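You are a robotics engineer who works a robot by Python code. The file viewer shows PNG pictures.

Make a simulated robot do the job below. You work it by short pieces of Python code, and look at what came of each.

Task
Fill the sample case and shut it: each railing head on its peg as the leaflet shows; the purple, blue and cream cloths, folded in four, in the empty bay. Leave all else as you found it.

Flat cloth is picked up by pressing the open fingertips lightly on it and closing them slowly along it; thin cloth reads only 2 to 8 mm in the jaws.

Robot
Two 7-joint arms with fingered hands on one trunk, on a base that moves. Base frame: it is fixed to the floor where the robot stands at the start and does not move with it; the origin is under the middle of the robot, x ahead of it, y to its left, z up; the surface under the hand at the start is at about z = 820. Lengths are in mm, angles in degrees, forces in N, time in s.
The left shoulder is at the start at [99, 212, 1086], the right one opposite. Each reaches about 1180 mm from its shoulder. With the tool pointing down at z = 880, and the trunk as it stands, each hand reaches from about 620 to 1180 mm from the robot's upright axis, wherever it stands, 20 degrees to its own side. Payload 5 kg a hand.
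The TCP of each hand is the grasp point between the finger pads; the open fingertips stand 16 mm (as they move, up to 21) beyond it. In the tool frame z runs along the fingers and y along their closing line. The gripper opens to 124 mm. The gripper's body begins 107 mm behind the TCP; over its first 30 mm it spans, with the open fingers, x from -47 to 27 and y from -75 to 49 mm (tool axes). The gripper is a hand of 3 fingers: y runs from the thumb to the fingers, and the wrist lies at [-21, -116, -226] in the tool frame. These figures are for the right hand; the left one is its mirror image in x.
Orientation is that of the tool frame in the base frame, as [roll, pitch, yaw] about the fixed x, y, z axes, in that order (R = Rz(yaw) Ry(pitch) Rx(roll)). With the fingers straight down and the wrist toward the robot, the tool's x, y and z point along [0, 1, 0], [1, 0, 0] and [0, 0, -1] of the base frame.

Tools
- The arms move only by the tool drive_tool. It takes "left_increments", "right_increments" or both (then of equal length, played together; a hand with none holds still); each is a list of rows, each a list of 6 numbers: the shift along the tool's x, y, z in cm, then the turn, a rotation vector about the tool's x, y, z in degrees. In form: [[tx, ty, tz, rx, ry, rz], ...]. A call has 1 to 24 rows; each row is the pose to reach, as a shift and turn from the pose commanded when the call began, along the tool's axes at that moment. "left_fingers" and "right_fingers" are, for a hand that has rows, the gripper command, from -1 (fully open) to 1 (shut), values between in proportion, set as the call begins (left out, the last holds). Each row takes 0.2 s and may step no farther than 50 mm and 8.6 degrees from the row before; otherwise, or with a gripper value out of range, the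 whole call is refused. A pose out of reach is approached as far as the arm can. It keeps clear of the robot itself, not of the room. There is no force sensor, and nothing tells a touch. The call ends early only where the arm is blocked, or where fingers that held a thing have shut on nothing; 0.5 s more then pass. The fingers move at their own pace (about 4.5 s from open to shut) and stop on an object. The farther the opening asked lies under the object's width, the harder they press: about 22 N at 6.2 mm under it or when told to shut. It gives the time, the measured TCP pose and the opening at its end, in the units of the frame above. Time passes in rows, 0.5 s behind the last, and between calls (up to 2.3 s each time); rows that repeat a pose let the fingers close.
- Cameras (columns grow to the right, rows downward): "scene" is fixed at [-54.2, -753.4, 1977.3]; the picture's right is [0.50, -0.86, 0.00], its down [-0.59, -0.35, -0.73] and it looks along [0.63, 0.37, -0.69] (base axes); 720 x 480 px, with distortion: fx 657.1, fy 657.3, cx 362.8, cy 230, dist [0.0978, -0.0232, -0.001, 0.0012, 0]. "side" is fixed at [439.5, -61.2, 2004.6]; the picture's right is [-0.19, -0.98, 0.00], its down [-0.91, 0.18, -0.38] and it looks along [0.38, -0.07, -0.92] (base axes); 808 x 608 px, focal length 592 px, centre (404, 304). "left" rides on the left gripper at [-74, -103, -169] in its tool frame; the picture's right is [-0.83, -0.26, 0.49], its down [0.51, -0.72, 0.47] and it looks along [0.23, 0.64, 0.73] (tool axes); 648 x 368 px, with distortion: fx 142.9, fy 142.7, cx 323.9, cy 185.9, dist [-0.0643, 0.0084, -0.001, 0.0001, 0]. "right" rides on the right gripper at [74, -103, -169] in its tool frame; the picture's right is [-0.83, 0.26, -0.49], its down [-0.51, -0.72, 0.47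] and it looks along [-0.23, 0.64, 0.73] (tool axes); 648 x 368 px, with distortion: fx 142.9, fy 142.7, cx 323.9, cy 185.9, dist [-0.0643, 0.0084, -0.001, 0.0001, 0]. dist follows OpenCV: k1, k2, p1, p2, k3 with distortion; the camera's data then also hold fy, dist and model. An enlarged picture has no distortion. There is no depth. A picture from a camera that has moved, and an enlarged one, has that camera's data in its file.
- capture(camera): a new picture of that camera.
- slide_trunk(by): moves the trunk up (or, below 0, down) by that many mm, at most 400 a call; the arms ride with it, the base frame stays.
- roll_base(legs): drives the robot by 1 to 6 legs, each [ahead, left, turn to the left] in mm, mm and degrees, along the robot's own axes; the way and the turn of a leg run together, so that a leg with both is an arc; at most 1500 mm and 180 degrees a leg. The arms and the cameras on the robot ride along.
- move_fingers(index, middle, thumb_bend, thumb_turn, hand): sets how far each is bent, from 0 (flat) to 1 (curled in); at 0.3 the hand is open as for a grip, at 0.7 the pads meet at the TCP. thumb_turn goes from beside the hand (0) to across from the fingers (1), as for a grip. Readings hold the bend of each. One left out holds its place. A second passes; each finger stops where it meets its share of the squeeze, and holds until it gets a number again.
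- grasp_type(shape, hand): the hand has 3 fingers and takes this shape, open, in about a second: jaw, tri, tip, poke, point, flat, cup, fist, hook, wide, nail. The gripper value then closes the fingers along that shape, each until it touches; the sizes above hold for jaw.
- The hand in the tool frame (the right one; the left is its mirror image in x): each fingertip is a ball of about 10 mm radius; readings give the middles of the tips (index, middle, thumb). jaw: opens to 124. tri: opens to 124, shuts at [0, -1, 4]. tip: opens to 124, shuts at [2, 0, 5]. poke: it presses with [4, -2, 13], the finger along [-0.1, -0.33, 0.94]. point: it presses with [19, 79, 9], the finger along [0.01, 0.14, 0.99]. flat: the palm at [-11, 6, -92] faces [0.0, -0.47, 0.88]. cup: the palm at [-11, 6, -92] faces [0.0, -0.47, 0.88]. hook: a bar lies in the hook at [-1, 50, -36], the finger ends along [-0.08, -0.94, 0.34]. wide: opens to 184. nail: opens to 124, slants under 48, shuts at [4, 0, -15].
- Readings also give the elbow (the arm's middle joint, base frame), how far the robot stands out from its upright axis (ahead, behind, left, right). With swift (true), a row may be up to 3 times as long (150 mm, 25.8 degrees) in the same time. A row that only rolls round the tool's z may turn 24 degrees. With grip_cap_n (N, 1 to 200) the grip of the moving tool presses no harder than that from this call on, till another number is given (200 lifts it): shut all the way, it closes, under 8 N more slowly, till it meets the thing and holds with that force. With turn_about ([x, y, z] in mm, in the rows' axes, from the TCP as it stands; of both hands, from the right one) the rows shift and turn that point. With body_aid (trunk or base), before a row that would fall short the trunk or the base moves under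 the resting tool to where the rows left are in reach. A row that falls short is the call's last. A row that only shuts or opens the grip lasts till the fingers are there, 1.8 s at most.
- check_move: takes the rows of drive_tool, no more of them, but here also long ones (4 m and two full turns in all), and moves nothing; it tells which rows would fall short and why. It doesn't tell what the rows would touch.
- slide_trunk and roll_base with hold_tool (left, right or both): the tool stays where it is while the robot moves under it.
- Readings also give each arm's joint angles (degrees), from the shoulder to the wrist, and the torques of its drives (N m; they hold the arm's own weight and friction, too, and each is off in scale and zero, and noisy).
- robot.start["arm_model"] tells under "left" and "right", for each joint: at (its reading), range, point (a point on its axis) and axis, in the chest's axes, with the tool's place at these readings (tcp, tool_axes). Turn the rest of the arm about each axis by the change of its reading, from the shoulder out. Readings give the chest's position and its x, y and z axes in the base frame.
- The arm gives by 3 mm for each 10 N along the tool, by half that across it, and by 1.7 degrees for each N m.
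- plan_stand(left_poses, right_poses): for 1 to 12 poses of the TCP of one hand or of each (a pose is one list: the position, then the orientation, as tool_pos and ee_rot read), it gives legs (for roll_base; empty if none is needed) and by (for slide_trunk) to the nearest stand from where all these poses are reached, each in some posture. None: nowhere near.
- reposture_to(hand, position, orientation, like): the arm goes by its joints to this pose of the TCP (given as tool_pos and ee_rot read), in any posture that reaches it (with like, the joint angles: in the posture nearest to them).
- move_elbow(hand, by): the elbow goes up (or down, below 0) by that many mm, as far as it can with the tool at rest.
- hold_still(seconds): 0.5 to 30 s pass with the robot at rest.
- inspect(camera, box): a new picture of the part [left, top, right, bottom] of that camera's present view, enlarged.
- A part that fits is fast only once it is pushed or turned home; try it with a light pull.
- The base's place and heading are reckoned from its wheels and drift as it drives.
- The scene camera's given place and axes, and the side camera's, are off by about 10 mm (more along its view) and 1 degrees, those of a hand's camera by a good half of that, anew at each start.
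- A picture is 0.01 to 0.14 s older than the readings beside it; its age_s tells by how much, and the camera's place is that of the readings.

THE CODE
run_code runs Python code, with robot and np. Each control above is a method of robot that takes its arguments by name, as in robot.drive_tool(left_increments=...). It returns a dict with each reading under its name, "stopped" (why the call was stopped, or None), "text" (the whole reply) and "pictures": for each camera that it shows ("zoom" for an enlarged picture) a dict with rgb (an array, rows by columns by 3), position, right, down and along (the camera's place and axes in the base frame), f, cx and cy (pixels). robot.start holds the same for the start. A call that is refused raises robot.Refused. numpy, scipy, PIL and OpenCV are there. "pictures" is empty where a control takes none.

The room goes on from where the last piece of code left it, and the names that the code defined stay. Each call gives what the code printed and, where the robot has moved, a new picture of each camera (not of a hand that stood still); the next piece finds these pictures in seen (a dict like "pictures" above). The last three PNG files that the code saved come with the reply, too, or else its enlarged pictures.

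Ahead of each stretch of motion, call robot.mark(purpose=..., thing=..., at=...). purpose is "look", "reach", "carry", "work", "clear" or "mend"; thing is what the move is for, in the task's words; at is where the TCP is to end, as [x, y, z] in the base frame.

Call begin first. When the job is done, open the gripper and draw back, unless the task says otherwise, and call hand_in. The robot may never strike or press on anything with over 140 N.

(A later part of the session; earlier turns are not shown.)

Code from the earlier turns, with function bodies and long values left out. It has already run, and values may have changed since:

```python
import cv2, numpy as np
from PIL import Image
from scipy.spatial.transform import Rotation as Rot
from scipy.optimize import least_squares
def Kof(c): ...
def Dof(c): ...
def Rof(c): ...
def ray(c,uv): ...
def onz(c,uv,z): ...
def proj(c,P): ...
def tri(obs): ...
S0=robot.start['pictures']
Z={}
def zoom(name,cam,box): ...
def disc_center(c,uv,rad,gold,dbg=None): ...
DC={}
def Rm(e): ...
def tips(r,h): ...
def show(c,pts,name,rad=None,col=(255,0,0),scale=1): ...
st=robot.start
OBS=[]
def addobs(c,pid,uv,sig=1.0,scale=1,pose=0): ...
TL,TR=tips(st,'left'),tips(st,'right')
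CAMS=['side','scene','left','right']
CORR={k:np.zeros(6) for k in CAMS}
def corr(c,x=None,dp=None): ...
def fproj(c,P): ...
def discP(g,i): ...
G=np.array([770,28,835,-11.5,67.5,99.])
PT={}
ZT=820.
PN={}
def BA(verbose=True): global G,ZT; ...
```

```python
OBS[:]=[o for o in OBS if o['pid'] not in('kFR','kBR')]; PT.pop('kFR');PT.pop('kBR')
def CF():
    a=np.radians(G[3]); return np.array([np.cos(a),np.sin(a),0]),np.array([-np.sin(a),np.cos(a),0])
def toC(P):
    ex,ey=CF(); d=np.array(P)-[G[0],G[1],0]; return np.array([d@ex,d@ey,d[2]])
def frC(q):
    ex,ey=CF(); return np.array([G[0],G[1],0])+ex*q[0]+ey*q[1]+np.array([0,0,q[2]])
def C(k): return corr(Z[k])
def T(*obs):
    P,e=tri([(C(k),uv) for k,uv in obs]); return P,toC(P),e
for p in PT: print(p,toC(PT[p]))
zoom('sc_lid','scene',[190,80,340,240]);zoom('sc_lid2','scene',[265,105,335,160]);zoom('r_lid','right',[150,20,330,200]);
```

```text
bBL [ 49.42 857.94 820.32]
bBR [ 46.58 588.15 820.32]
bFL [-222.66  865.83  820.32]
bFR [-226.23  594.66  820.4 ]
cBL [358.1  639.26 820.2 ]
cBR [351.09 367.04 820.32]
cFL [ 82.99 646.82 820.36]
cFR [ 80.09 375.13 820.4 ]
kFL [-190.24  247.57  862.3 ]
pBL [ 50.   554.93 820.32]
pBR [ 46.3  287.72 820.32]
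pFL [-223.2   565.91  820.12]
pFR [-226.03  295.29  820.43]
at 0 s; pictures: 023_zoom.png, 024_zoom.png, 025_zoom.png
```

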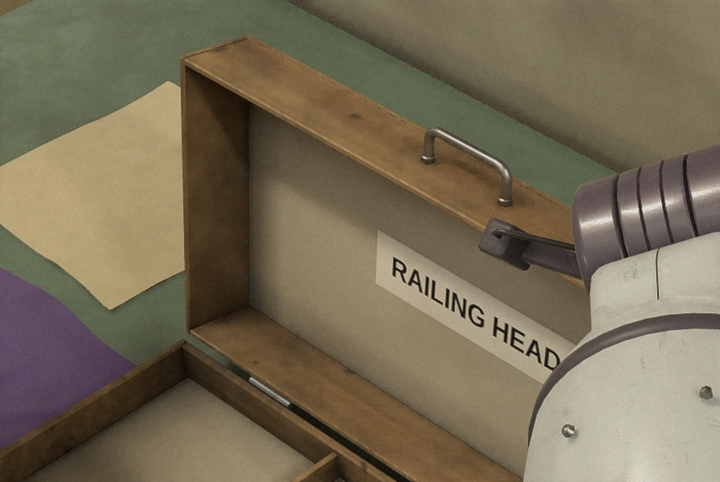

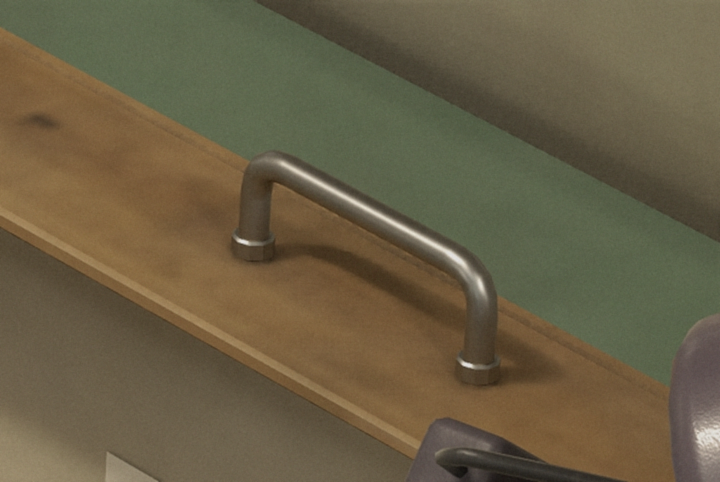

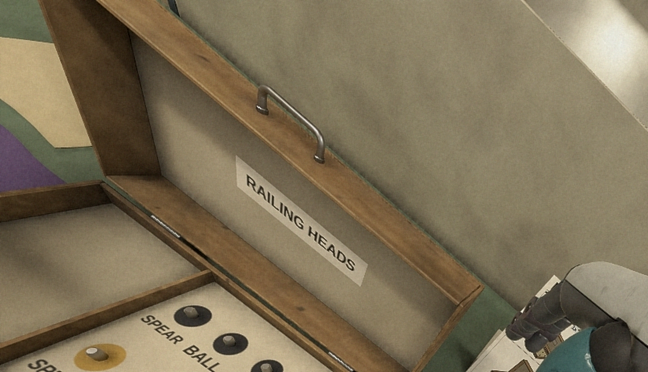

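```python
print('lid top front L',T(('sc_lid',(181,58)),('sd_case',(37,99))))
print('lid top back L',T(('sc_lid',(247,37)),('sd_case',(54,33))))
print('lid top back R',T(('r_lid',(484,286)),('sd_case',(747,39))))
print('lid bottom front L',T(('sc_lid',(187,332)),('sd_case',(129,259))))
print('base back L',T(('sc_lid',(184,340)),('sd_case',(126,267))))
print('handle foot L',T(('sc_lid2',(254,252)),('sd_case',(347,69)),('r_lid',(261,112))))
print('handle foot R',T(('sc_lid2',(479,375)),('sd_case',(447,70)),('r_lid',(319,160))))
print('handle top L',T(('sc_lid2',(268,165)),('sd_case',(347,48))))
print('handle top R',T(('sc_lid2',(478,280)),('sd_case',(445,49))))
print('divider back top',T(('sc_pegs',(322,2)),('sd_case',(337,279))))
print('bay floor BL',T(('sc_lid',(187,377)),('sd_case',(143,286))))
for nm,uv in dict(FR=(726,553),BR=(715,273),divF=(318,540),divB=(337,279),FLin=(94,538),BLin=(135,276)).items(): print(nm,toC(onz(C('sd_case'),uv,862)))
# peg tops
for a,b,c_ in [((87,384),(211,135),(192,103)),((240,386),(267,177),(253,146)),((395,388),(325,221),(314,188)),((549,389),(386,266),(371,228)),((703,391),(450,313),(425,266))]:
    print('peg',T(('sd_pegs',a),('sc_pegs',b),('r_pegs',c_)))
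zoom('sd_tray','side',[490,335,625,437]);zoom('sd_tray2','side',[570,340,700,438]);zoom('sc_tray2','scene',[410,325,530,450]);
```

```text
lid top front L (array([ 949.87,  246.34, 1121.18]), array([ 121.04,  248.96, 1121.18]), [0.9, 0.9])
lid top back L (array([1016.2 ,  234.8 , 1108.69]), array([ 188.34,  251.04, 1108.69]), [0.9, 0.9])
lid top back R (array([ 902.69, -327.33, 1107.13]), array([ 190.53, -322.44, 1107.13]), [0.4, 0.4])
lid bottom front L (array([902.63, 251.48, 870.86]), array([ 73.73, 244.47, 870.86]), [1.3, 1.3])
base back L (array([900.51, 256.96, 860.33]), array([ 70.56, 249.41, 860.33]), [0.2, 0.2])
handle foot L (array([ 934.86,    0.12, 1115.  ]), array([ 156.  ,    4.78, 1115.  ]), [1.2, 0.9, 1.0])
handle foot R (array([ 918.04,  -79.74, 1116.26]), array([ 155.63,  -76.84, 1116.26]), [0.9, 1.3, 1.6])
handle top L (array([ 937.55,   -4.15, 1142.59]), array([ 159.5 ,    1.13, 1142.59]), [0.4, 0.4])
handle top R (array([ 919.67,  -79.77, 1145.21]), array([ 157.23,  -76.53, 1145.21]), [0.3, 0.3])
divider back top (array([849.18,  57.3 , 859.71]), array([ 60.54,  43.5 , 859.71]), [0.0, 0.0])
bay floor BL (array([889.58, 250.5 , 828.96]), array([ 61.15, 240.88, 828.96]), [0.2, 0.2])
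FR [-190.96 -320.5   862.  ]
BR [  69.84 -322.89  862.  ]
divF [-183.67   41.66  862.  ]
divB [ 59.8  43.1 862. ]
FLin [-184.05  240.95  862.  ]
BLin [ 60.74 238.86 862.  ]
peg (array([683.65,  47.25, 851.3 ]), array([-99.56,   0.28, 851.3 ]), [0.4, 0.6, 0.2])
peg (array([669.88, -19.41, 851.09]), array([-99.6 , -67.79, 851.09]), [0.2, 0.3, 0.3])
peg (array([656.05, -86.85, 850.56]), array([ -99.54, -136.64,  850.56]), [0.1, 0.4, 0.4])
peg (array([ 642.24, -154.06,  851.5 ]), array([ -99.52, -205.25,  851.5 ]), [0.4, 0.3, 0.7])
peg (array([ 628.38, -220.78,  852.65]), array([ -99.64, -273.39,  852.65]), [0.4, 0.4, 0.4])
at 0 s; pictures: 026_zoom.png, 027_zoom.png, 028_zoom.png
```

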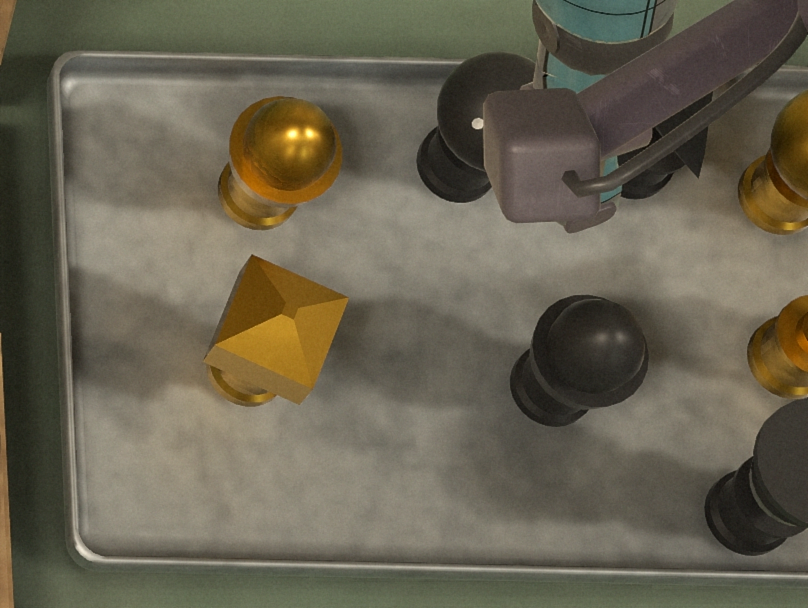

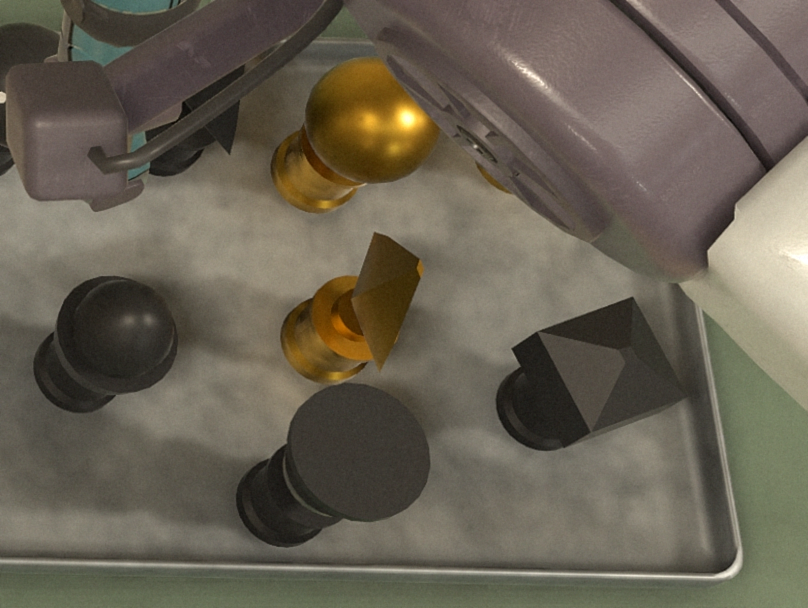

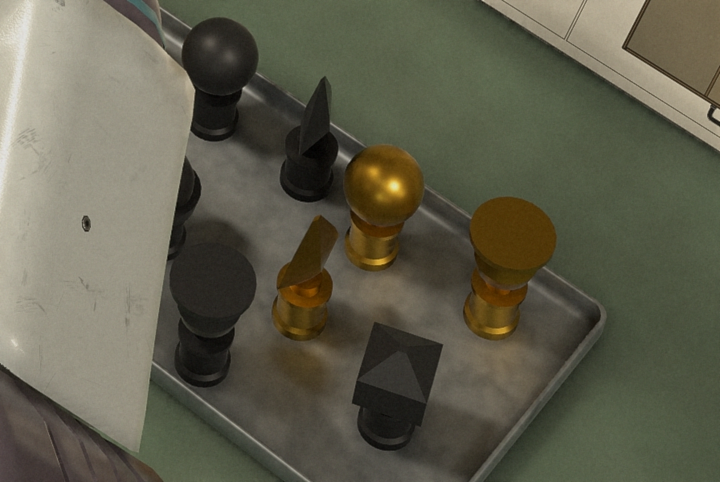

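```python
print('gold ball c',T(('sc_tray2',(384,185)),('sd_tray2',(371,120))))
print('black ball c',T(('sc_tray2',(220,56)),('sd_tray',(497,111))))
print('black urn top',T(('sc_tray2',(212,279)),('sd_tray2',(358,452)),('r_tray',(362,248))))
print('black block top',T(('sc_tray2',(403,351)),('sd_tray2',(624,356))))
print('gold spear top',T(('sc_tray2',(319,217)),('sd_tray2',(420,268))))
print('gold urn top',T(('sc_tray2',(513,233)),('r_tray',(460,181))))
print('gold ball base',T(('sc_tray2',(372,248)),('sd_tray2',(315,170))))
print('gold spear base',T(('sc_tray2',(299,318)),('sd_tray2',(325,340))))
print('black urn base',T(('sc_tray2',(203,363)),('sd_tray2',(282,502))))
print('black block base',T(('sc_tray2',(385,425)),('sd_tray2',(542,406))))
for a,b in [((376,323),(540,333)),((442,345),(632,298)),((426,404),(686,398)),((357,380),(589,433))]: print('blk corner',T(('sc_tray2',a),('sd_tray2',b)))
zoom('sc_h1','scene',[440,350,530,420]);zoom('sc_h2','scene',[415,325,480,385]);zoom('lf','side',[618,174,752,190])
```

```text
gold ball c (array([ 716.99, -574.86,  879.34]), array([  58.57, -602.33,  879.34]), [0.2, 0.2])
black ball c (array([ 750.14, -467.68,  878.72]), array([  69.42, -490.67,  878.72]), [0.0, 0.0])
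black urn top (array([ 612.65, -526.6 ,  897.6 ]), array([ -53.37, -576.11,  897.6 ]), [0.1, 0.8, 0.8])
black block top (array([ 626.17, -620.77,  890.45]), array([ -21.13, -665.61,  890.45]), [0.3, 0.3])
gold spear top (array([ 661.28, -559.36,  910.88]), array([   0.87, -598.39,  910.88]), [0.7, 0.7])
gold urn top (array([ 710.52, -643.4 ,  895.56]), array([  66.05, -670.76,  895.56]), [0.6, 0.6])
gold ball base (array([ 717.29, -575.61,  823.29]), array([  59.01, -603.01,  823.29]), [0.3, 0.3])
gold spear base (array([ 660.89, -559.42,  822.47]), array([   0.5 , -598.52,  822.47]), [0.5, 0.5])
black urn base (array([ 612.63, -527.81,  822.83]), array([ -53.15, -577.29,  822.83]), [0.2, 0.2])
black block base (array([ 625.97, -621.04,  823.86]), array([ -21.28, -665.92,  823.86]), [0.6, 0.6])
blk corner (array([ 639.83, -602.39,  880.96]), array([ -11.46, -644.85,  880.96]), [0.3, 0.3])
blk corner (array([ 644.79, -634.77,  880.82]), array([  -0.07, -675.57,  880.82]), [0.1, 0.1])
blk corner (array([ 611.46, -639.76,  880.58]), array([ -31.71, -687.18,  880.58]), [0.3, 0.3])
blk corner (array([ 606.99, -606.34,  880.29]), array([ -42.83, -655.34,  880.29]), [0.5, 0.5])
at 0 s; pictures: 029_zoom.png, 030_zoom.png, 031_zoom.png
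```

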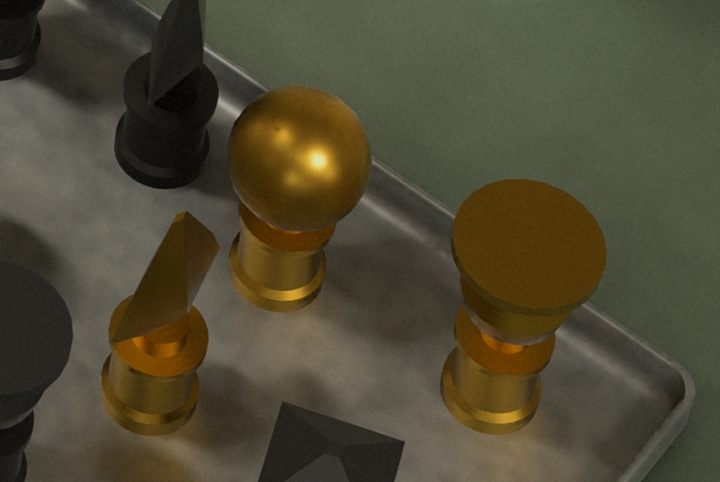

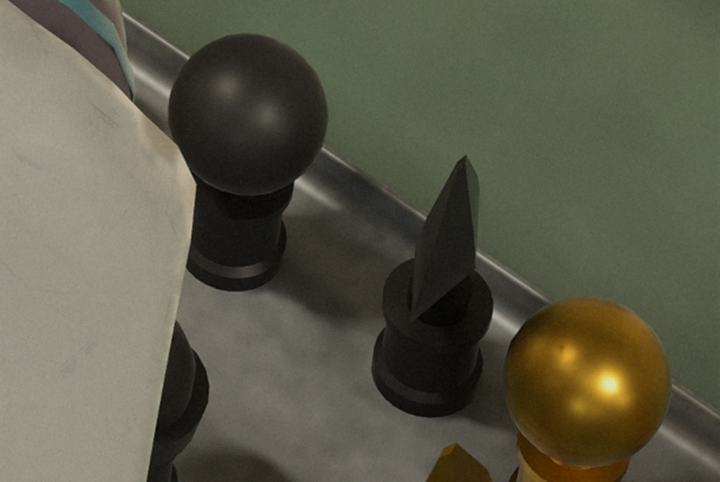

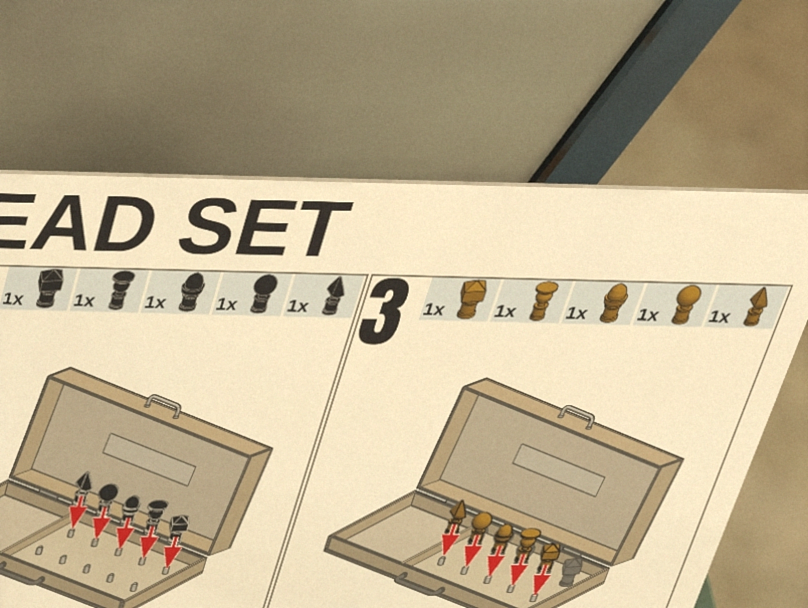

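```python
ZB=821.5
SOCK=[(0,14),(3.5,14),(5.5,12),(25,12),(28,14),(30,14),(30,7),(38,7)]
PROF=dict(ball=SOCK+[(57.5+19.5*np.sin(a),19.5*np.cos(a)) for a in np.radians([-60,-30,0,20,40,60,80])],
 urn=SOCK+[(45,14),(55,16),(70,20.5),(75,20.5)],acorn=SOCK+[(42,14),(52,18),(60,14.5),(70,11),(76,4)],block=SOCK,spear=SOCK)
def draw_head(im,c,kind,P,yaw=0,col=(255,0,0),scale=1,Rh=np.eye(3),every=None):
    def pl(X,closed=True):
        uv=proj(c,np.array(P)+np.array(X)@Rh.T)*scale-0.5
        if np.abs(uv).max()<1e4: cv2.polylines(im,[np.round(uv*8).astype(np.int32)],closed,col,1,cv2.LINE_AA,3)
    a=np.linspace(0,2*np.pi,40,endpoint=False)
    lst={'ball':[(0,14),(30,14)],'urn':[(0,14),(30,14),(75,20.5)],'acorn':[(0,14),(30,14),(53,18)],'block':[(0,14)],'spear':[(0,14),(30,14)]}[kind]
    for h,r in lst: pl(np.c_[r*np.cos(a),r*np.sin(a),h+0*a])
    if kind=='ball':
        cc=np.array(P)+Rh@[0,0,57.5]; d=cc-c['position']; d/=np.linalg.norm(d); e1=np.cross(d,[1,0,0]);e1/=np.linalg.norm(e1);e2=np.cross(d,e1)
        pl((np.outer(np.cos(a),e1)*19.5+np.outer(np.sin(a),e2)*19.5)@Rh+[0,0,57.5])
    if kind=='block':
        b=np.radians(yaw+45+np.arange(4)*90)
        for h in (59,37): pl(np.c_[23.6*np.cos(b),23.6*np.sin(b),h+0*b])
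    if kind=='spear':
        e=np.array([-np.sin(np.radians(yaw)),np.cos(np.radians(yaw)),0]); pl([[0,0,38],e*18+[0,0,55],[0,0,89],-e*18+[0,0,55]])
    pl([[0,0,0],[0,0,{'ball':77,'urn':75,'acorn':76,'block':69,'spear':89}[kind]]],False)
H={'k_block':[626.1,-620.9,7.7],'k_urn':[612.6,-527,0],'k_ball':[750.1,-467.7,0],'g_ball':[717,-575,0],'g_spear':[661,-559.4,70],'g_urn':[710.5,-643.4,0]}
H['g_acorn']=list(onz(C('sd_tray'),(260,190),ZB+1)[:2])+[0]
H['k_acorn']=list(onz(C('sd_tray'),(555,383),ZB+1)[:2])+[0]
H['g_block']=list(onz(C('sd_tray'),(289,311),ZB+69)[:2])+[0]
H['k_spear']=list(onz(C('sc_h2'),(465,157),ZB+89)[:2])+[70]
cs=[onz(C('sd_tray'),uv,ZB+59) for uv in [(252,255),(348,296),(311,388),(209,346)]]
print(np.array(cs),np.mean(cs,0),[np.degrees(np.arctan2(*(cs[i]-cs[(i+1)%4])[1::-1])) for i in range(4)])
H['g_block'][2]=-33
def overlay(keys,scale=1):
    for k,nm in zip(keys,['a.png','b.png','c.png']):
        c=C(k); im=np.ascontiguousarray(cv2.resize(c['rgb'],None,fx=scale,fy=scale,interpolation=cv2.INTER_CUBIC))
        for n,(x,y,yaw) in H.items(): draw_head(im,c,n[2:],[x,y,ZB],yaw,scale=scale)
        Image.fromarray(im).save(nm)
overlay(['sd_tray','sd_tray2','sc_tray2'],1.5)
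for n in H: print(n,np.array(H[n]),toC([H[n][0],H[n][1],0]))
def Rdown(yaw,tilt=0,side=0):
    # yaw: heading of tool y (thumb->fingers); tilt>0: fingers point ahead (wrist lower), about tool x
    return Rot.from_euler('z',yaw,degrees=True).as_matrix()@np.array([[0,1,0],[1,0,0],[0,0,-1.]])@Rot.from_euler('xy',[-tilt,side],degrees=True).as_matrix()
CMD={h:(np.array(st[h+'_tool_pos']),Rm(st[h+'_ee_rot'])) for h in('left','right')}
def row(h,p,R):
    p0,R0=CMD[h]; return list(R0.T@(np.array(p)-p0)/10)+list(np.degrees(Rot.from_matrix(R0.T@R).as_rotvec()))
def chk(h,poses):
    r=robot.check_move(**{h+'_increments':[row(h,p,R) for p,R in poses]}); print(r['text']); return r
chk('right',[([626,-621,960],Rdown(8)),([626,-621,880],Rdown(8)),([626,-621,980],Rdown(8)),(discP(G,4)+[0,0,130],Rdown(33)),(discP(G,4)+[0,0,55],Rdown(33))]);
chk('right',[(discP(G,i)+[0,0,55],Rdown(-11)) for i in [9,8,7,6,5,0]]);
```

```text
[[ 717.04 -372.36  880.5 ]
 [ 697.55 -399.49  880.5 ]
 [ 670.17 -378.83  880.5 ]
 [ 690.03 -350.06  880.5 ]] [ 693.7  -375.19  880.5 ] [np.float64(54.29960292716418), np.float64(-37.04307909511973), np.float64(-124.60957833567757), np.float64(140.45786722860637)]
k_block [ 626.1 -620.9    7.7] [ -21.18 -665.75    0.  ]
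k_urn [ 612.6 -527.     0. ] [ -53.33 -576.5     0.  ]
k_ball [ 750.1 -467.7    0. ] [  69.38 -490.69    0.  ]
g_ball [ 717 -575    0] [  58.6  -602.46    0.  ]
g_spear [ 661.  -559.4   70. ] [   0.6  -598.48    0.  ]
g_urn [ 710.5 -643.4    0. ] [  66.03 -670.77    0.  ]
g_acorn [ 753.59 -397.69    0.  ] [  58.68 -421.42    0.  ]
k_acorn [ 667.84 -477.7     0.  ] [  -9.17 -517.08    0.  ]
g_block [ 694.07 -376.2   -33.  ] [  -3.95 -412.37    0.  ]
k_spear [ 741.64 -528.23   70.  ] [  73.31 -551.69    0.  ]
every row is in reach
right fingertips at the last pose, as now bent (base frame): [[781.0, -195.0, 886.0], [795.0, -215.0, 885.0], [666.0, -280.0, 887.0]]
right hand would fall short: row 5, 6 (row 5: joint 2 at its end (1 is at the shoulder); short by 53.0 mm and 0.0 degrees; another posture of the arm reaches the last pose; with body_aid the robot looks for a place from which the rows are in reach)
right fingertips at the last pose, as now bent (base frame): [[853.0, 22.0, 886.0], [849.0, -3.0, 885.0], [710.0, 41.0, 887.0]]
at 0 s; pictures: scene, side, a.png, b.png, c.png
```

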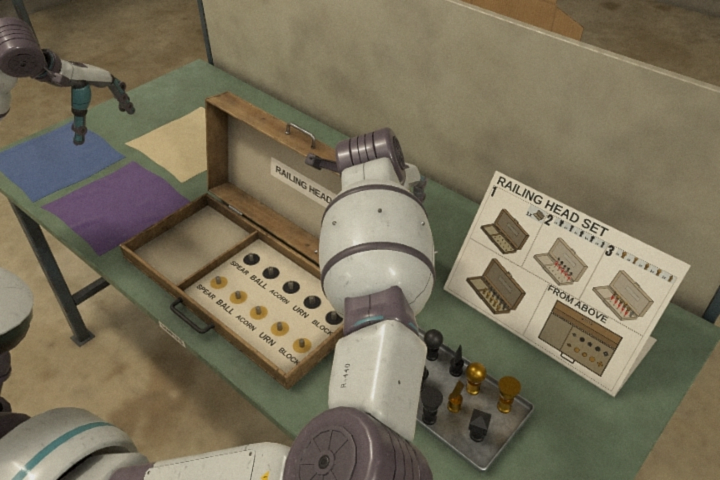

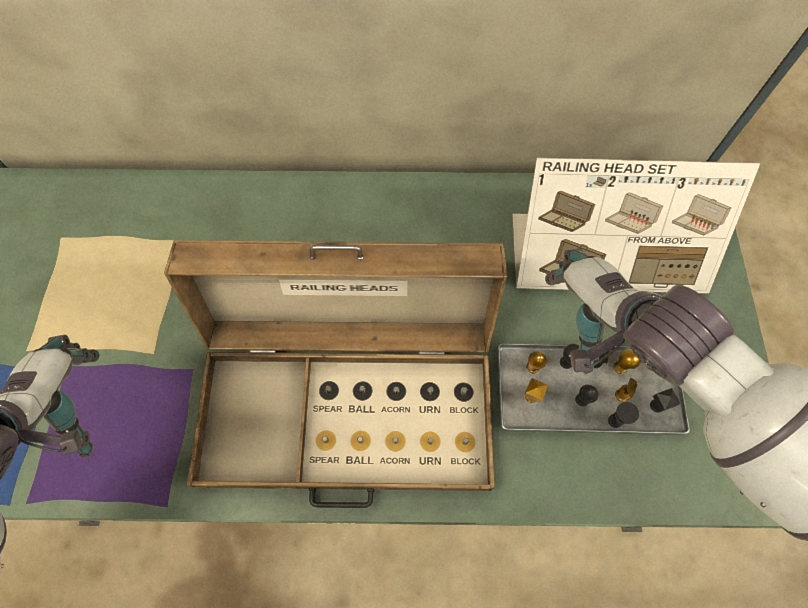

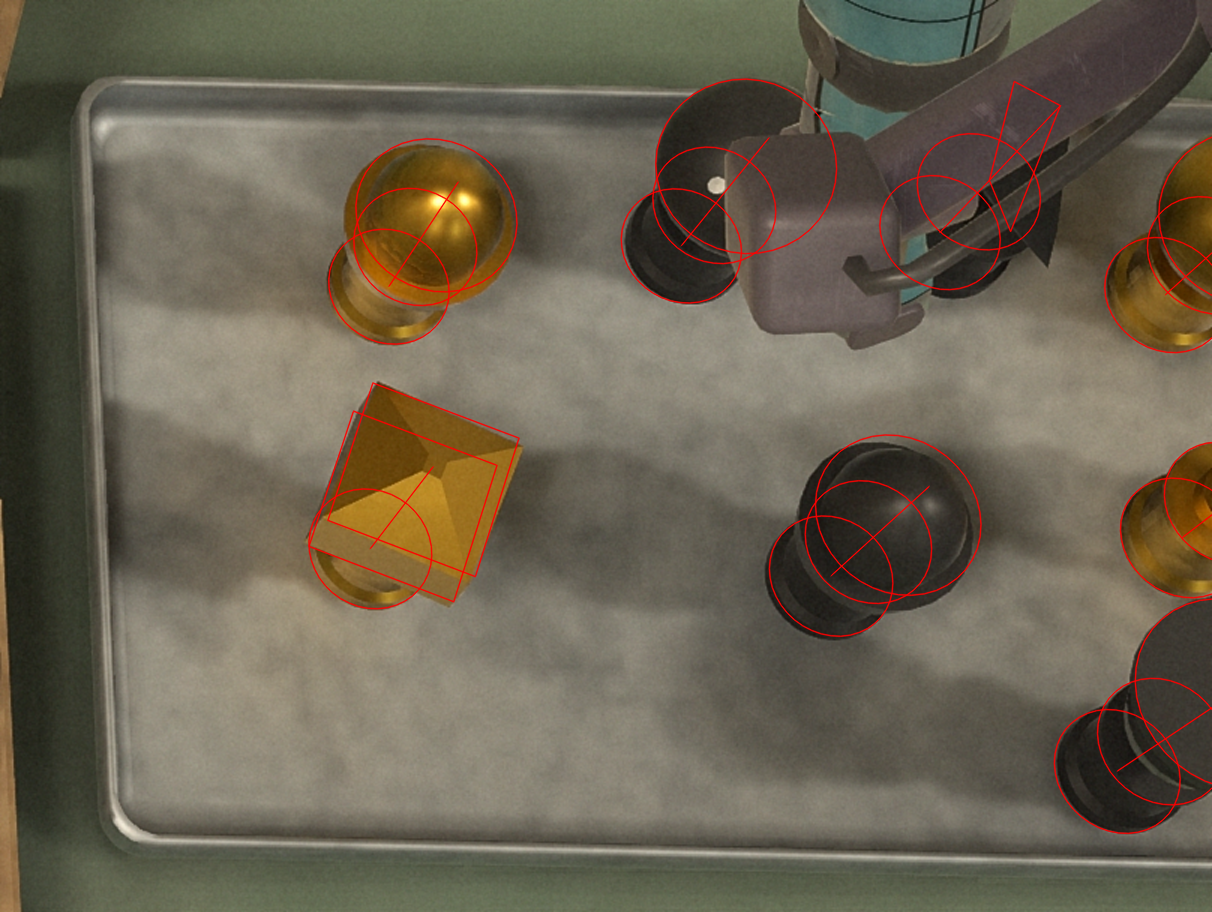

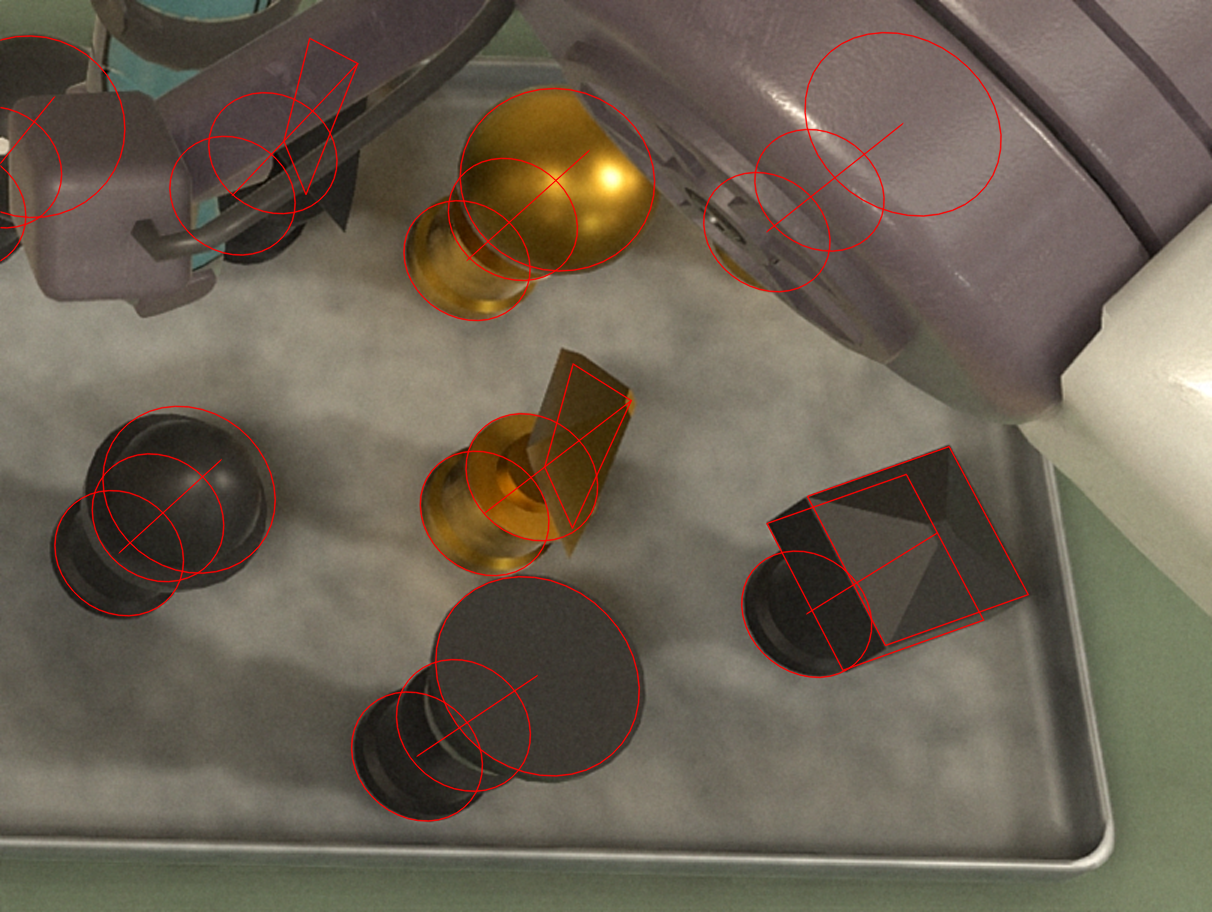

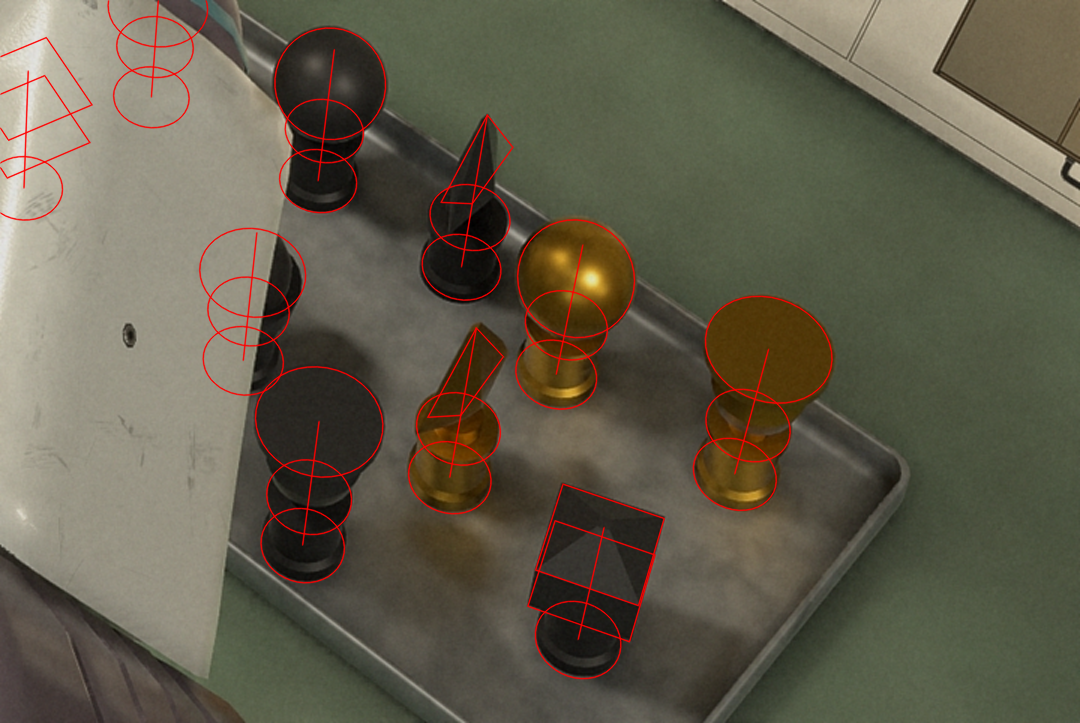

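```python
a=T(('sd_tray2',(375,233)),('sc_tray2',(337,229)));b=T(('sd_tray2',(380,370)),('sc_tray2',(277,290)));print(a,b,np.degrees(np.arctan2(*(a[0]-b[0])[1::-1])))
print(T(('sd_tray2',(231,154)),('sc_h2',(413,320))))
print(T(('sd_tray2',(165,135)),('sc_h2',(427,368))))
AM=st['arm_model']
def fk(h,q,full=False):
    m=AM[h];Rr=np.eye(3);t=np.zeros(3);pts=[];ax=[]
    for i in range(7):
        p=Rr@np.array(m['point'][i])+t;a=Rr@np.array(m['axis'][i]);a/=np.linalg.norm(a);pts.append(p);ax.append(a)
        Q=Rot.from_rotvec(a*np.radians(q[i]-m['at'][i])).as_matrix();Rr=Q@Rr;t=Q@(t-p)+p
    p=Rr@np.array(m['tcp'])+t;R=Rr@np.array(m['tool_axes']).T
    return (p,R,np.array(pts),np.array(ax)) if full else (p,R)
def chest(r): return np.array(r['chest position']),np.array(r['chest axes']).T
def fkb(h,q,r):
    cp,cR=chest(r);p,R,pts,ax=fk(h,q,True);return cp+cR@p,cR@R,pts@cR.T+cp,ax@cR.T
print(fkb('right',st['right_joint angles'],st)[:3])
def ik(h,p,R,q0,r,w=0.02,mid=0.0):
    lo,hi=np.array(AM[h]['range']).T
    def f(q):
        P,RR,_,_=fkb(h,q,r); return np.r_[P-p,5*np.degrees(Rot.from_matrix(RR@R.T).as_rotvec()),w*(q-q0),mid*((q-(lo+hi)/2)/((hi-lo)/2))**3]
    s=least_squares(f,np.clip(q0,lo+1.1,hi-1.1),bounds=(lo+1,hi-1)); return s.x,np.abs(s.fun[:6]).max()
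LAST=st
q0=np.array(st['right_joint angles'])
for nm,p,yaws in [('gspear tray',[661,-559,875],[-108,-45,0,72]),('kspear tray',[739,-531,875],[-90,-45,90]),('gblock',[694,-376,875],[-36,54]),('peg5',discP(G,5)+[0,0,55],[-11,20,50]),('peg0',discP(G,0)+[0,0,55],[-11,20,50]),('peg9',discP(G,9)+[0,0,55],[-56,-11,33])]:
    for y in yaws:
        q,e=ik('right',np.array(p),Rdown(y),q0,st,mid=2.);print(nm,y,q.round(),round(e,2),fkb('right',q,st)[2][3].round())
```

```text
(array([ 681.49, -564.13,  877.99]), array([  21.63, -598.98,  877.99]), [0.6, 0.6]) (array([ 638.93, -552.04,  872.6 ]), array([ -22.5 , -595.72,  872.6 ]), [0.5, 0.5]) -15.858712424805601
(array([ 716.09, -529.19,  873.87]), array([  48.47, -557.78,  873.87]), [0.3, 0.3])
(array([ 737.97, -528.9 ,  826.28]), array([  69.84, -553.09,  826.28]), [0.2, 0.2])
(array([ 718.76, -373.99, 1180.74]), array([[ 0.  ,  1.  , -0.  ],
       [ 1.  , -0.  ,  0.01],
       [ 0.01, -0.  , -1.  ]]), array([[  99.24, -128.1 , 1085.69],
       [  99.24, -211.8 , 1085.69],
       [ 123.74, -331.34, 1161.22],
       [ 213.87, -598.45, 1345.5 ],
       [ 347.94, -551.62, 1378.76],
       [ 603.5 , -396.34, 1406.43],
       [ 636.48, -396.19, 1362.41]]))
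gspear tray -108 [ -1. 127.  18. 104.  90. -88. 141.] 0.02 [ 309. -585. 1303.]
gspear tray -45 [ 15. 101.  16. 117.  60. -73.  84.] 0.01 [ 168. -679. 1168.]
gspear tray 0 [  9.  86.  32. 111.  75. -61.  22.] 0.01 [ 118. -690. 1057.]
gspear tray 72 [-12. 101.  42.  87. 134. -72. -75.] 0.02 [ 204. -676. 1143.]
kspear tray -90 [-10. 128.  29.  99.  82. -85. 127.] 0.01 [ 345. -576. 1279.]
kspear tray -45 [ -3. 114.  28. 108.  65. -66.  89.] 0.01 [ 257. -641. 1232.]
kspear tray 90 [-32. 115.  58.  71. 140. -82. -93.] 0.02 [ 321. -632. 1155.]
gblock -36 [ -6. 119.  35. 123.  63. -71. 100.] 0.01 [ 292. -619. 1251.]
gblock 54 [-14. 108.  44. 107. 119. -47. -35.] 0.01 [ 244. -660. 1174.]
peg5 -11 [-50. 146.  90. 123.  56. -90.  99.] 32.05 [ 515. -450. 1110.]
peg5 20 [-46. 146.  85. 120.  60. -72.  72.] 0.17 [ 512. -450. 1141.]
peg5 50 [-31. 145.  67. 116.  80. -42.  38.] 0.02 [ 483. -458. 1233.]
peg0 -11 [-51. 146.  90. 111.  55. -84.  89.] 30.93 [ 515. -450. 1105.]
peg0 20 [-51. 146.  90. 107.  62. -69.  59.] 2.77 [ 515. -450. 1108.]
peg0 50 [-37. 146.  72. 101.  90. -43.  20.] 0.02 [ 501. -451. 1193.]
peg9 -56 [-15. 138.  49. 130.  78. -89. 137.] 0.02 [ 404. -511. 1304.]
peg9 -11 [-11. 124.  45. 136.  61. -68.  95.] 0.02 [ 327. -594. 1265.]
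peg9 33 [ -5. 116.  38. 130.  80. -40.  35.] 0.01 [ 274. -631. 1241.]
at 0 s; pictures: none, as the robot has not moved
```

```python
from scipy.spatial.transform import Slerp
H['k_spear']=[738.9,-529.2,90];H['g_spear'][2]=74;H['g_block']=[693.8,-376.5,-36]
def dense(start,wps,blend=40):
    P=[np.array(start[0],float)]+[np.array(w[0],float) for w in wps];Rs=[start[1]]+[w[1] for w in wps]
    n=len(P)-1; sl=Slerp(np.arange(n+1),Rot.from_matrix(Rs))
    L=[max(np.linalg.norm(P[i+1]-P[i]),1e-6) for i in range(n)]
    def at(u):
        i=min(int(u),n-1);return P[i]+(P[i+1]-P[i])*(u-i),sl(min(u,n))
    out=[];u0=0
    for i in range(1,n+1):
        b=0 if i==n else (wps[i-1][2] if len(wps[i-1])>2 else blend)
        if b>0:
            ua=i-min(b/L[i-1],0.5);ub=i+min(b/L[i],0.5)
        else: ua=ub=i
        for u in np.linspace(u0,ua,30): out.append(at(u))
        if b>0:
            (pa,ra),(pb,rb),(pc,rc)=at(ua),at(i),at(ub)
            va=(rb.inv()*ra).as_rotvec();vc=(rb.inv()*rc).as_rotvec()
            for t in np.linspace(0,1,20): out.append(((1-t)**2*pa+2*t*(1-t)*pb+t*t*pc,rb*Rot.from_rotvec((1-t)**2*va+t*t*vc)))
        u0=ub
    return out
def timed(D,v=45,w=7.5,acc=0.4,vend=None,nmin=1):
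    ds=np.array([max(np.linalg.norm(D[i+1][0]-D[i][0])/v,np.degrees((D[i][1].inv()*D[i+1][1]).magnitude())/w) for i in range(len(D)-1)])
    s=np.r_[0,np.cumsum(ds+1e-9)];S=s[-1]
    ss=np.linspace(0,S,400);sm=(ss[1:]+ss[:-1])/2
    vv=np.minimum(1,np.minimum(np.sqrt(2*acc*sm+0.02),np.sqrt(2*(vend or acc)*(S-sm)+0.01)))
    tt=np.r_[0,np.cumsum(np.diff(ss)/vv)];n=max(nmin,int(np.ceil(tt[-1])))
    out=[]
    for k in range(1,n+1):
        x=np.interp(tt[-1]*k/n,tt,ss);i=min(np.searchsorted(s,x,side='right')-1,len(D)-2);f=np.clip((x-s[i])/(s[i+1]-s[i]),0,1)
        out.append((D[i][0]*(1-f)+D[i+1][0]*f,(D[i][1]*Rot.from_rotvec(f*(D[i][1].inv()*D[i+1][1]).as_rotvec())).as_matrix()))
    return out
def path(h,wps,blend=40,start=None,**k): return timed(dense(start or CMD[h],wps,blend),**k)
def gv(w): return float(np.clip(1-2*w/124,-1,1))
POSE=0
def report(r,hs):
    print('t',r['t'],'stopped',r['stopped'])
    for h in hs:
        p=np.array(r[h+'_tool_pos']);R=Rm(r[h+'_ee_rot'])
        print(' ',h,p,'err',p-CMD[h][0],np.degrees(Rot.from_matrix(R@CMD[h][1].T).as_rotvec()),'w',r[h+'_grip_width'],'q',r[h+'_joint angles'],'tips',r[h+'_fingertips'])
def run(poses,fingers={},quiet=False,**kw):
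    """poses: {hand:[(p,R)...]}"""
    global LAST,POSE
    n=max(len(v) for v in poses.values());poses={h:list(v)+[v[-1]]*(n-len(v)) for h,v in poses.items()}
    for i in range(0,n,24):
        a={h+'_increments':[[float(x) for x in row(h,p,R)] for p,R in v[i:i+24]] for h,v in poses.items()}
        if i==0: a.update({h+'_fingers':f for h,f in fingers.items() if f is not None})
        r=robot.drive_tool(**a,**kw);LAST=r;POSE+=1
        for h,v in poses.items(): CMD[h]=(np.array(v[i:i+24][-1][0],float),v[i:i+24][-1][1])
        if r['stopped']:
            report(r,poses);print(r['text'][:700])
            for h in poses: CMD[h]=(np.array(r[h+'_tool_pos']),Rm(r[h+'_ee_rot']))
            raise RuntimeError('stopped: '+str(r['stopped']))
    if not quiet: report(r,poses)
    return r
def go(h,wps,w=None,hold=0,cap=None,blend=40,quiet=False,**k):
    ps=path(h,wps,blend,**k);ps+= [ps[-1]]*hold
    return run({h:ps},{h:None if w is None else gv(w)},quiet,**({} if cap is None else dict(grip_cap_n=cap)))
def chkp(h,wps,blend=40,**k):
    ps=path(h,wps,blend,**k);step=max(1,int(np.ceil(len(ps)/24)));sub=ps[::-1][::step][::-1]
    r=robot.check_move(**{h+'_increments':[[float(x) for x in row(h,p,R)] for p,R in sub]});print(len(ps),'rows:',r['text'].split('\n')[0]);return r
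def mark(purpose,thing,at): robot.mark(purpose=purpose,thing=thing,at=[float(round(x,1)) for x in at])
R=Rdown(7.7);p=np.array([*H['k_block'][:2],930])-R@[-3,0,0]
wp=[(p+[0,0,70],R),(p,R)]
chkp('right',wp)
mark('reach','black block railing head',[p[0],p[1],877])
r=go('right',wp,w=52,blend=60)
zoom('h','right',[240,150,400,300]);show(C('h'),tips(r,'right'),'a.png',10,scale=2)
```

```text
11 rows: every row is in reach
t 2.8 stopped None
  right [ 625.7 -618.1  930.1] err [ 0.   -0.17  0.1 ] [0.07 0.21 0.2 ] w 51.4 q [28.2, 74.0, 31.3, 105.9, 79.8, -79.0, 0.2] tips [[7.9, 36.4, 5.7], [-14.9, 35.9, 4.9], [-0.1, -37.6, 2.9]]
at 3 s; pictures: scene, right, side, a.png
```

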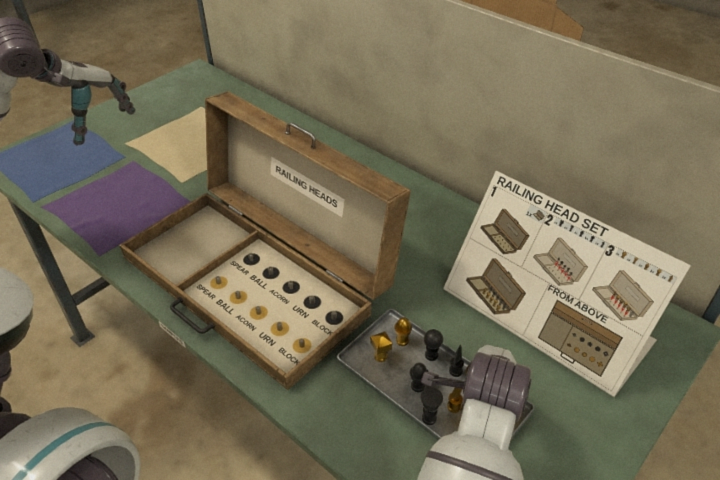

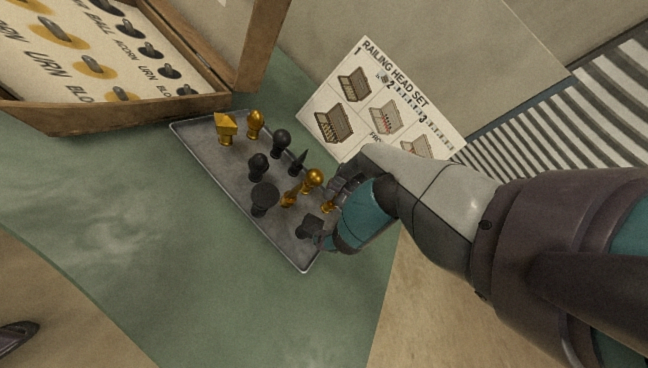

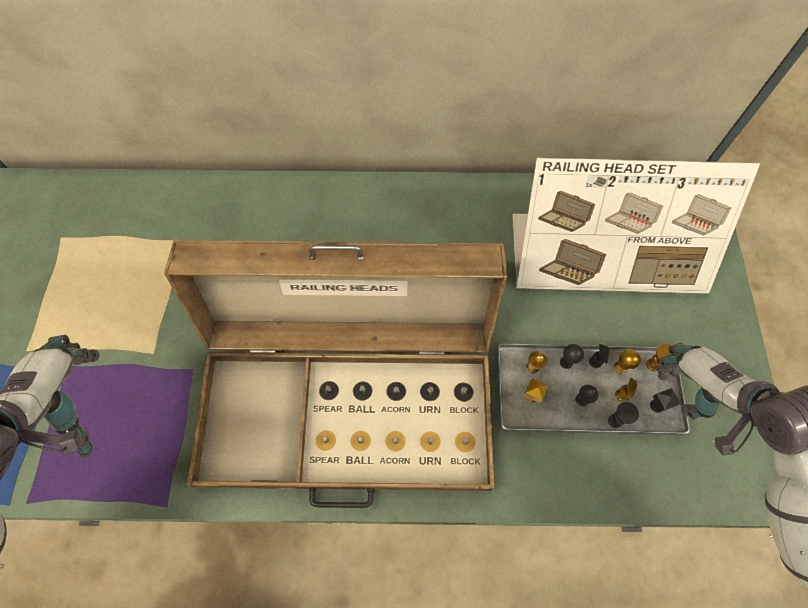

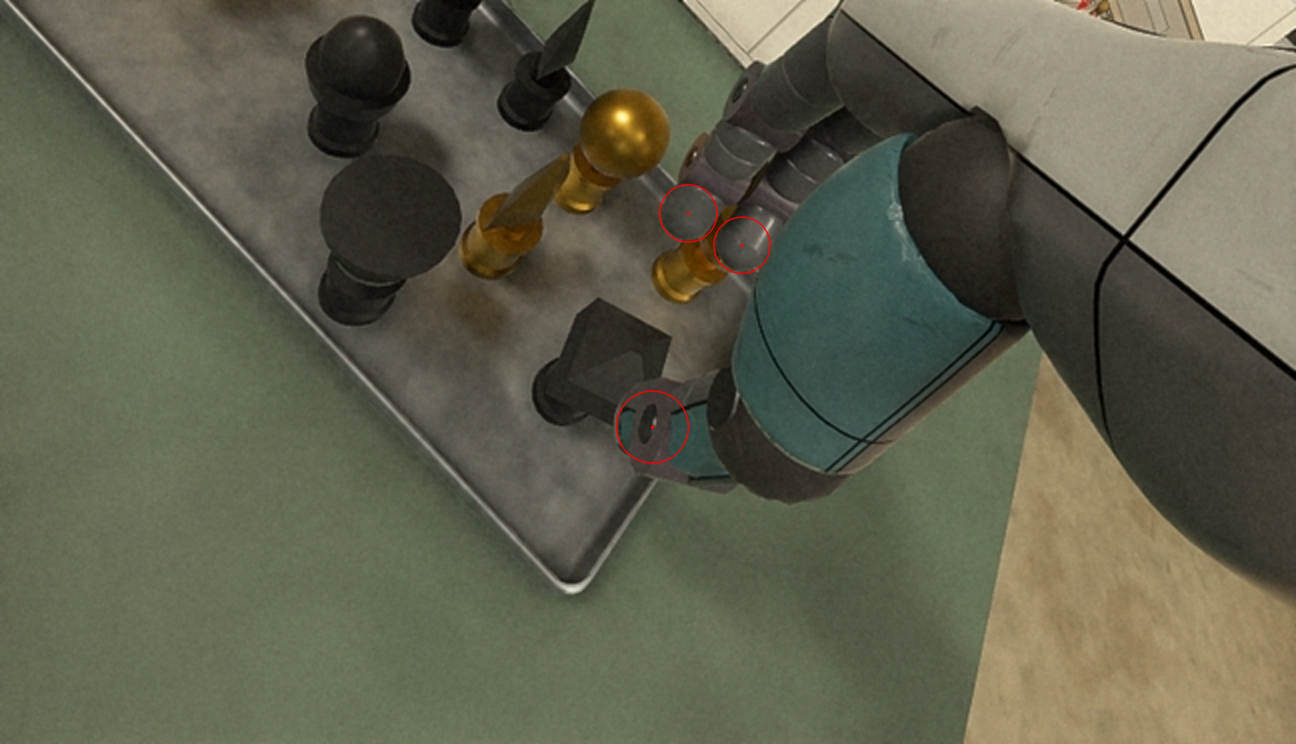

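```python
zoom('sd_t1','side',[510,325,645,437]);zoom('sd_t2','side',[610,325,750,440]);zoom('sc_t1','scene',[360,305,480,430]);zoom('r_t1','right',[200,100,350,250])
zoom('r_p1','right',[0,0,220,130])
overlay(['sd_t1','sd_t2','r_t1'],1.5)
```

```text
at 3 s; pictures: a.png, b.png, c.png
```

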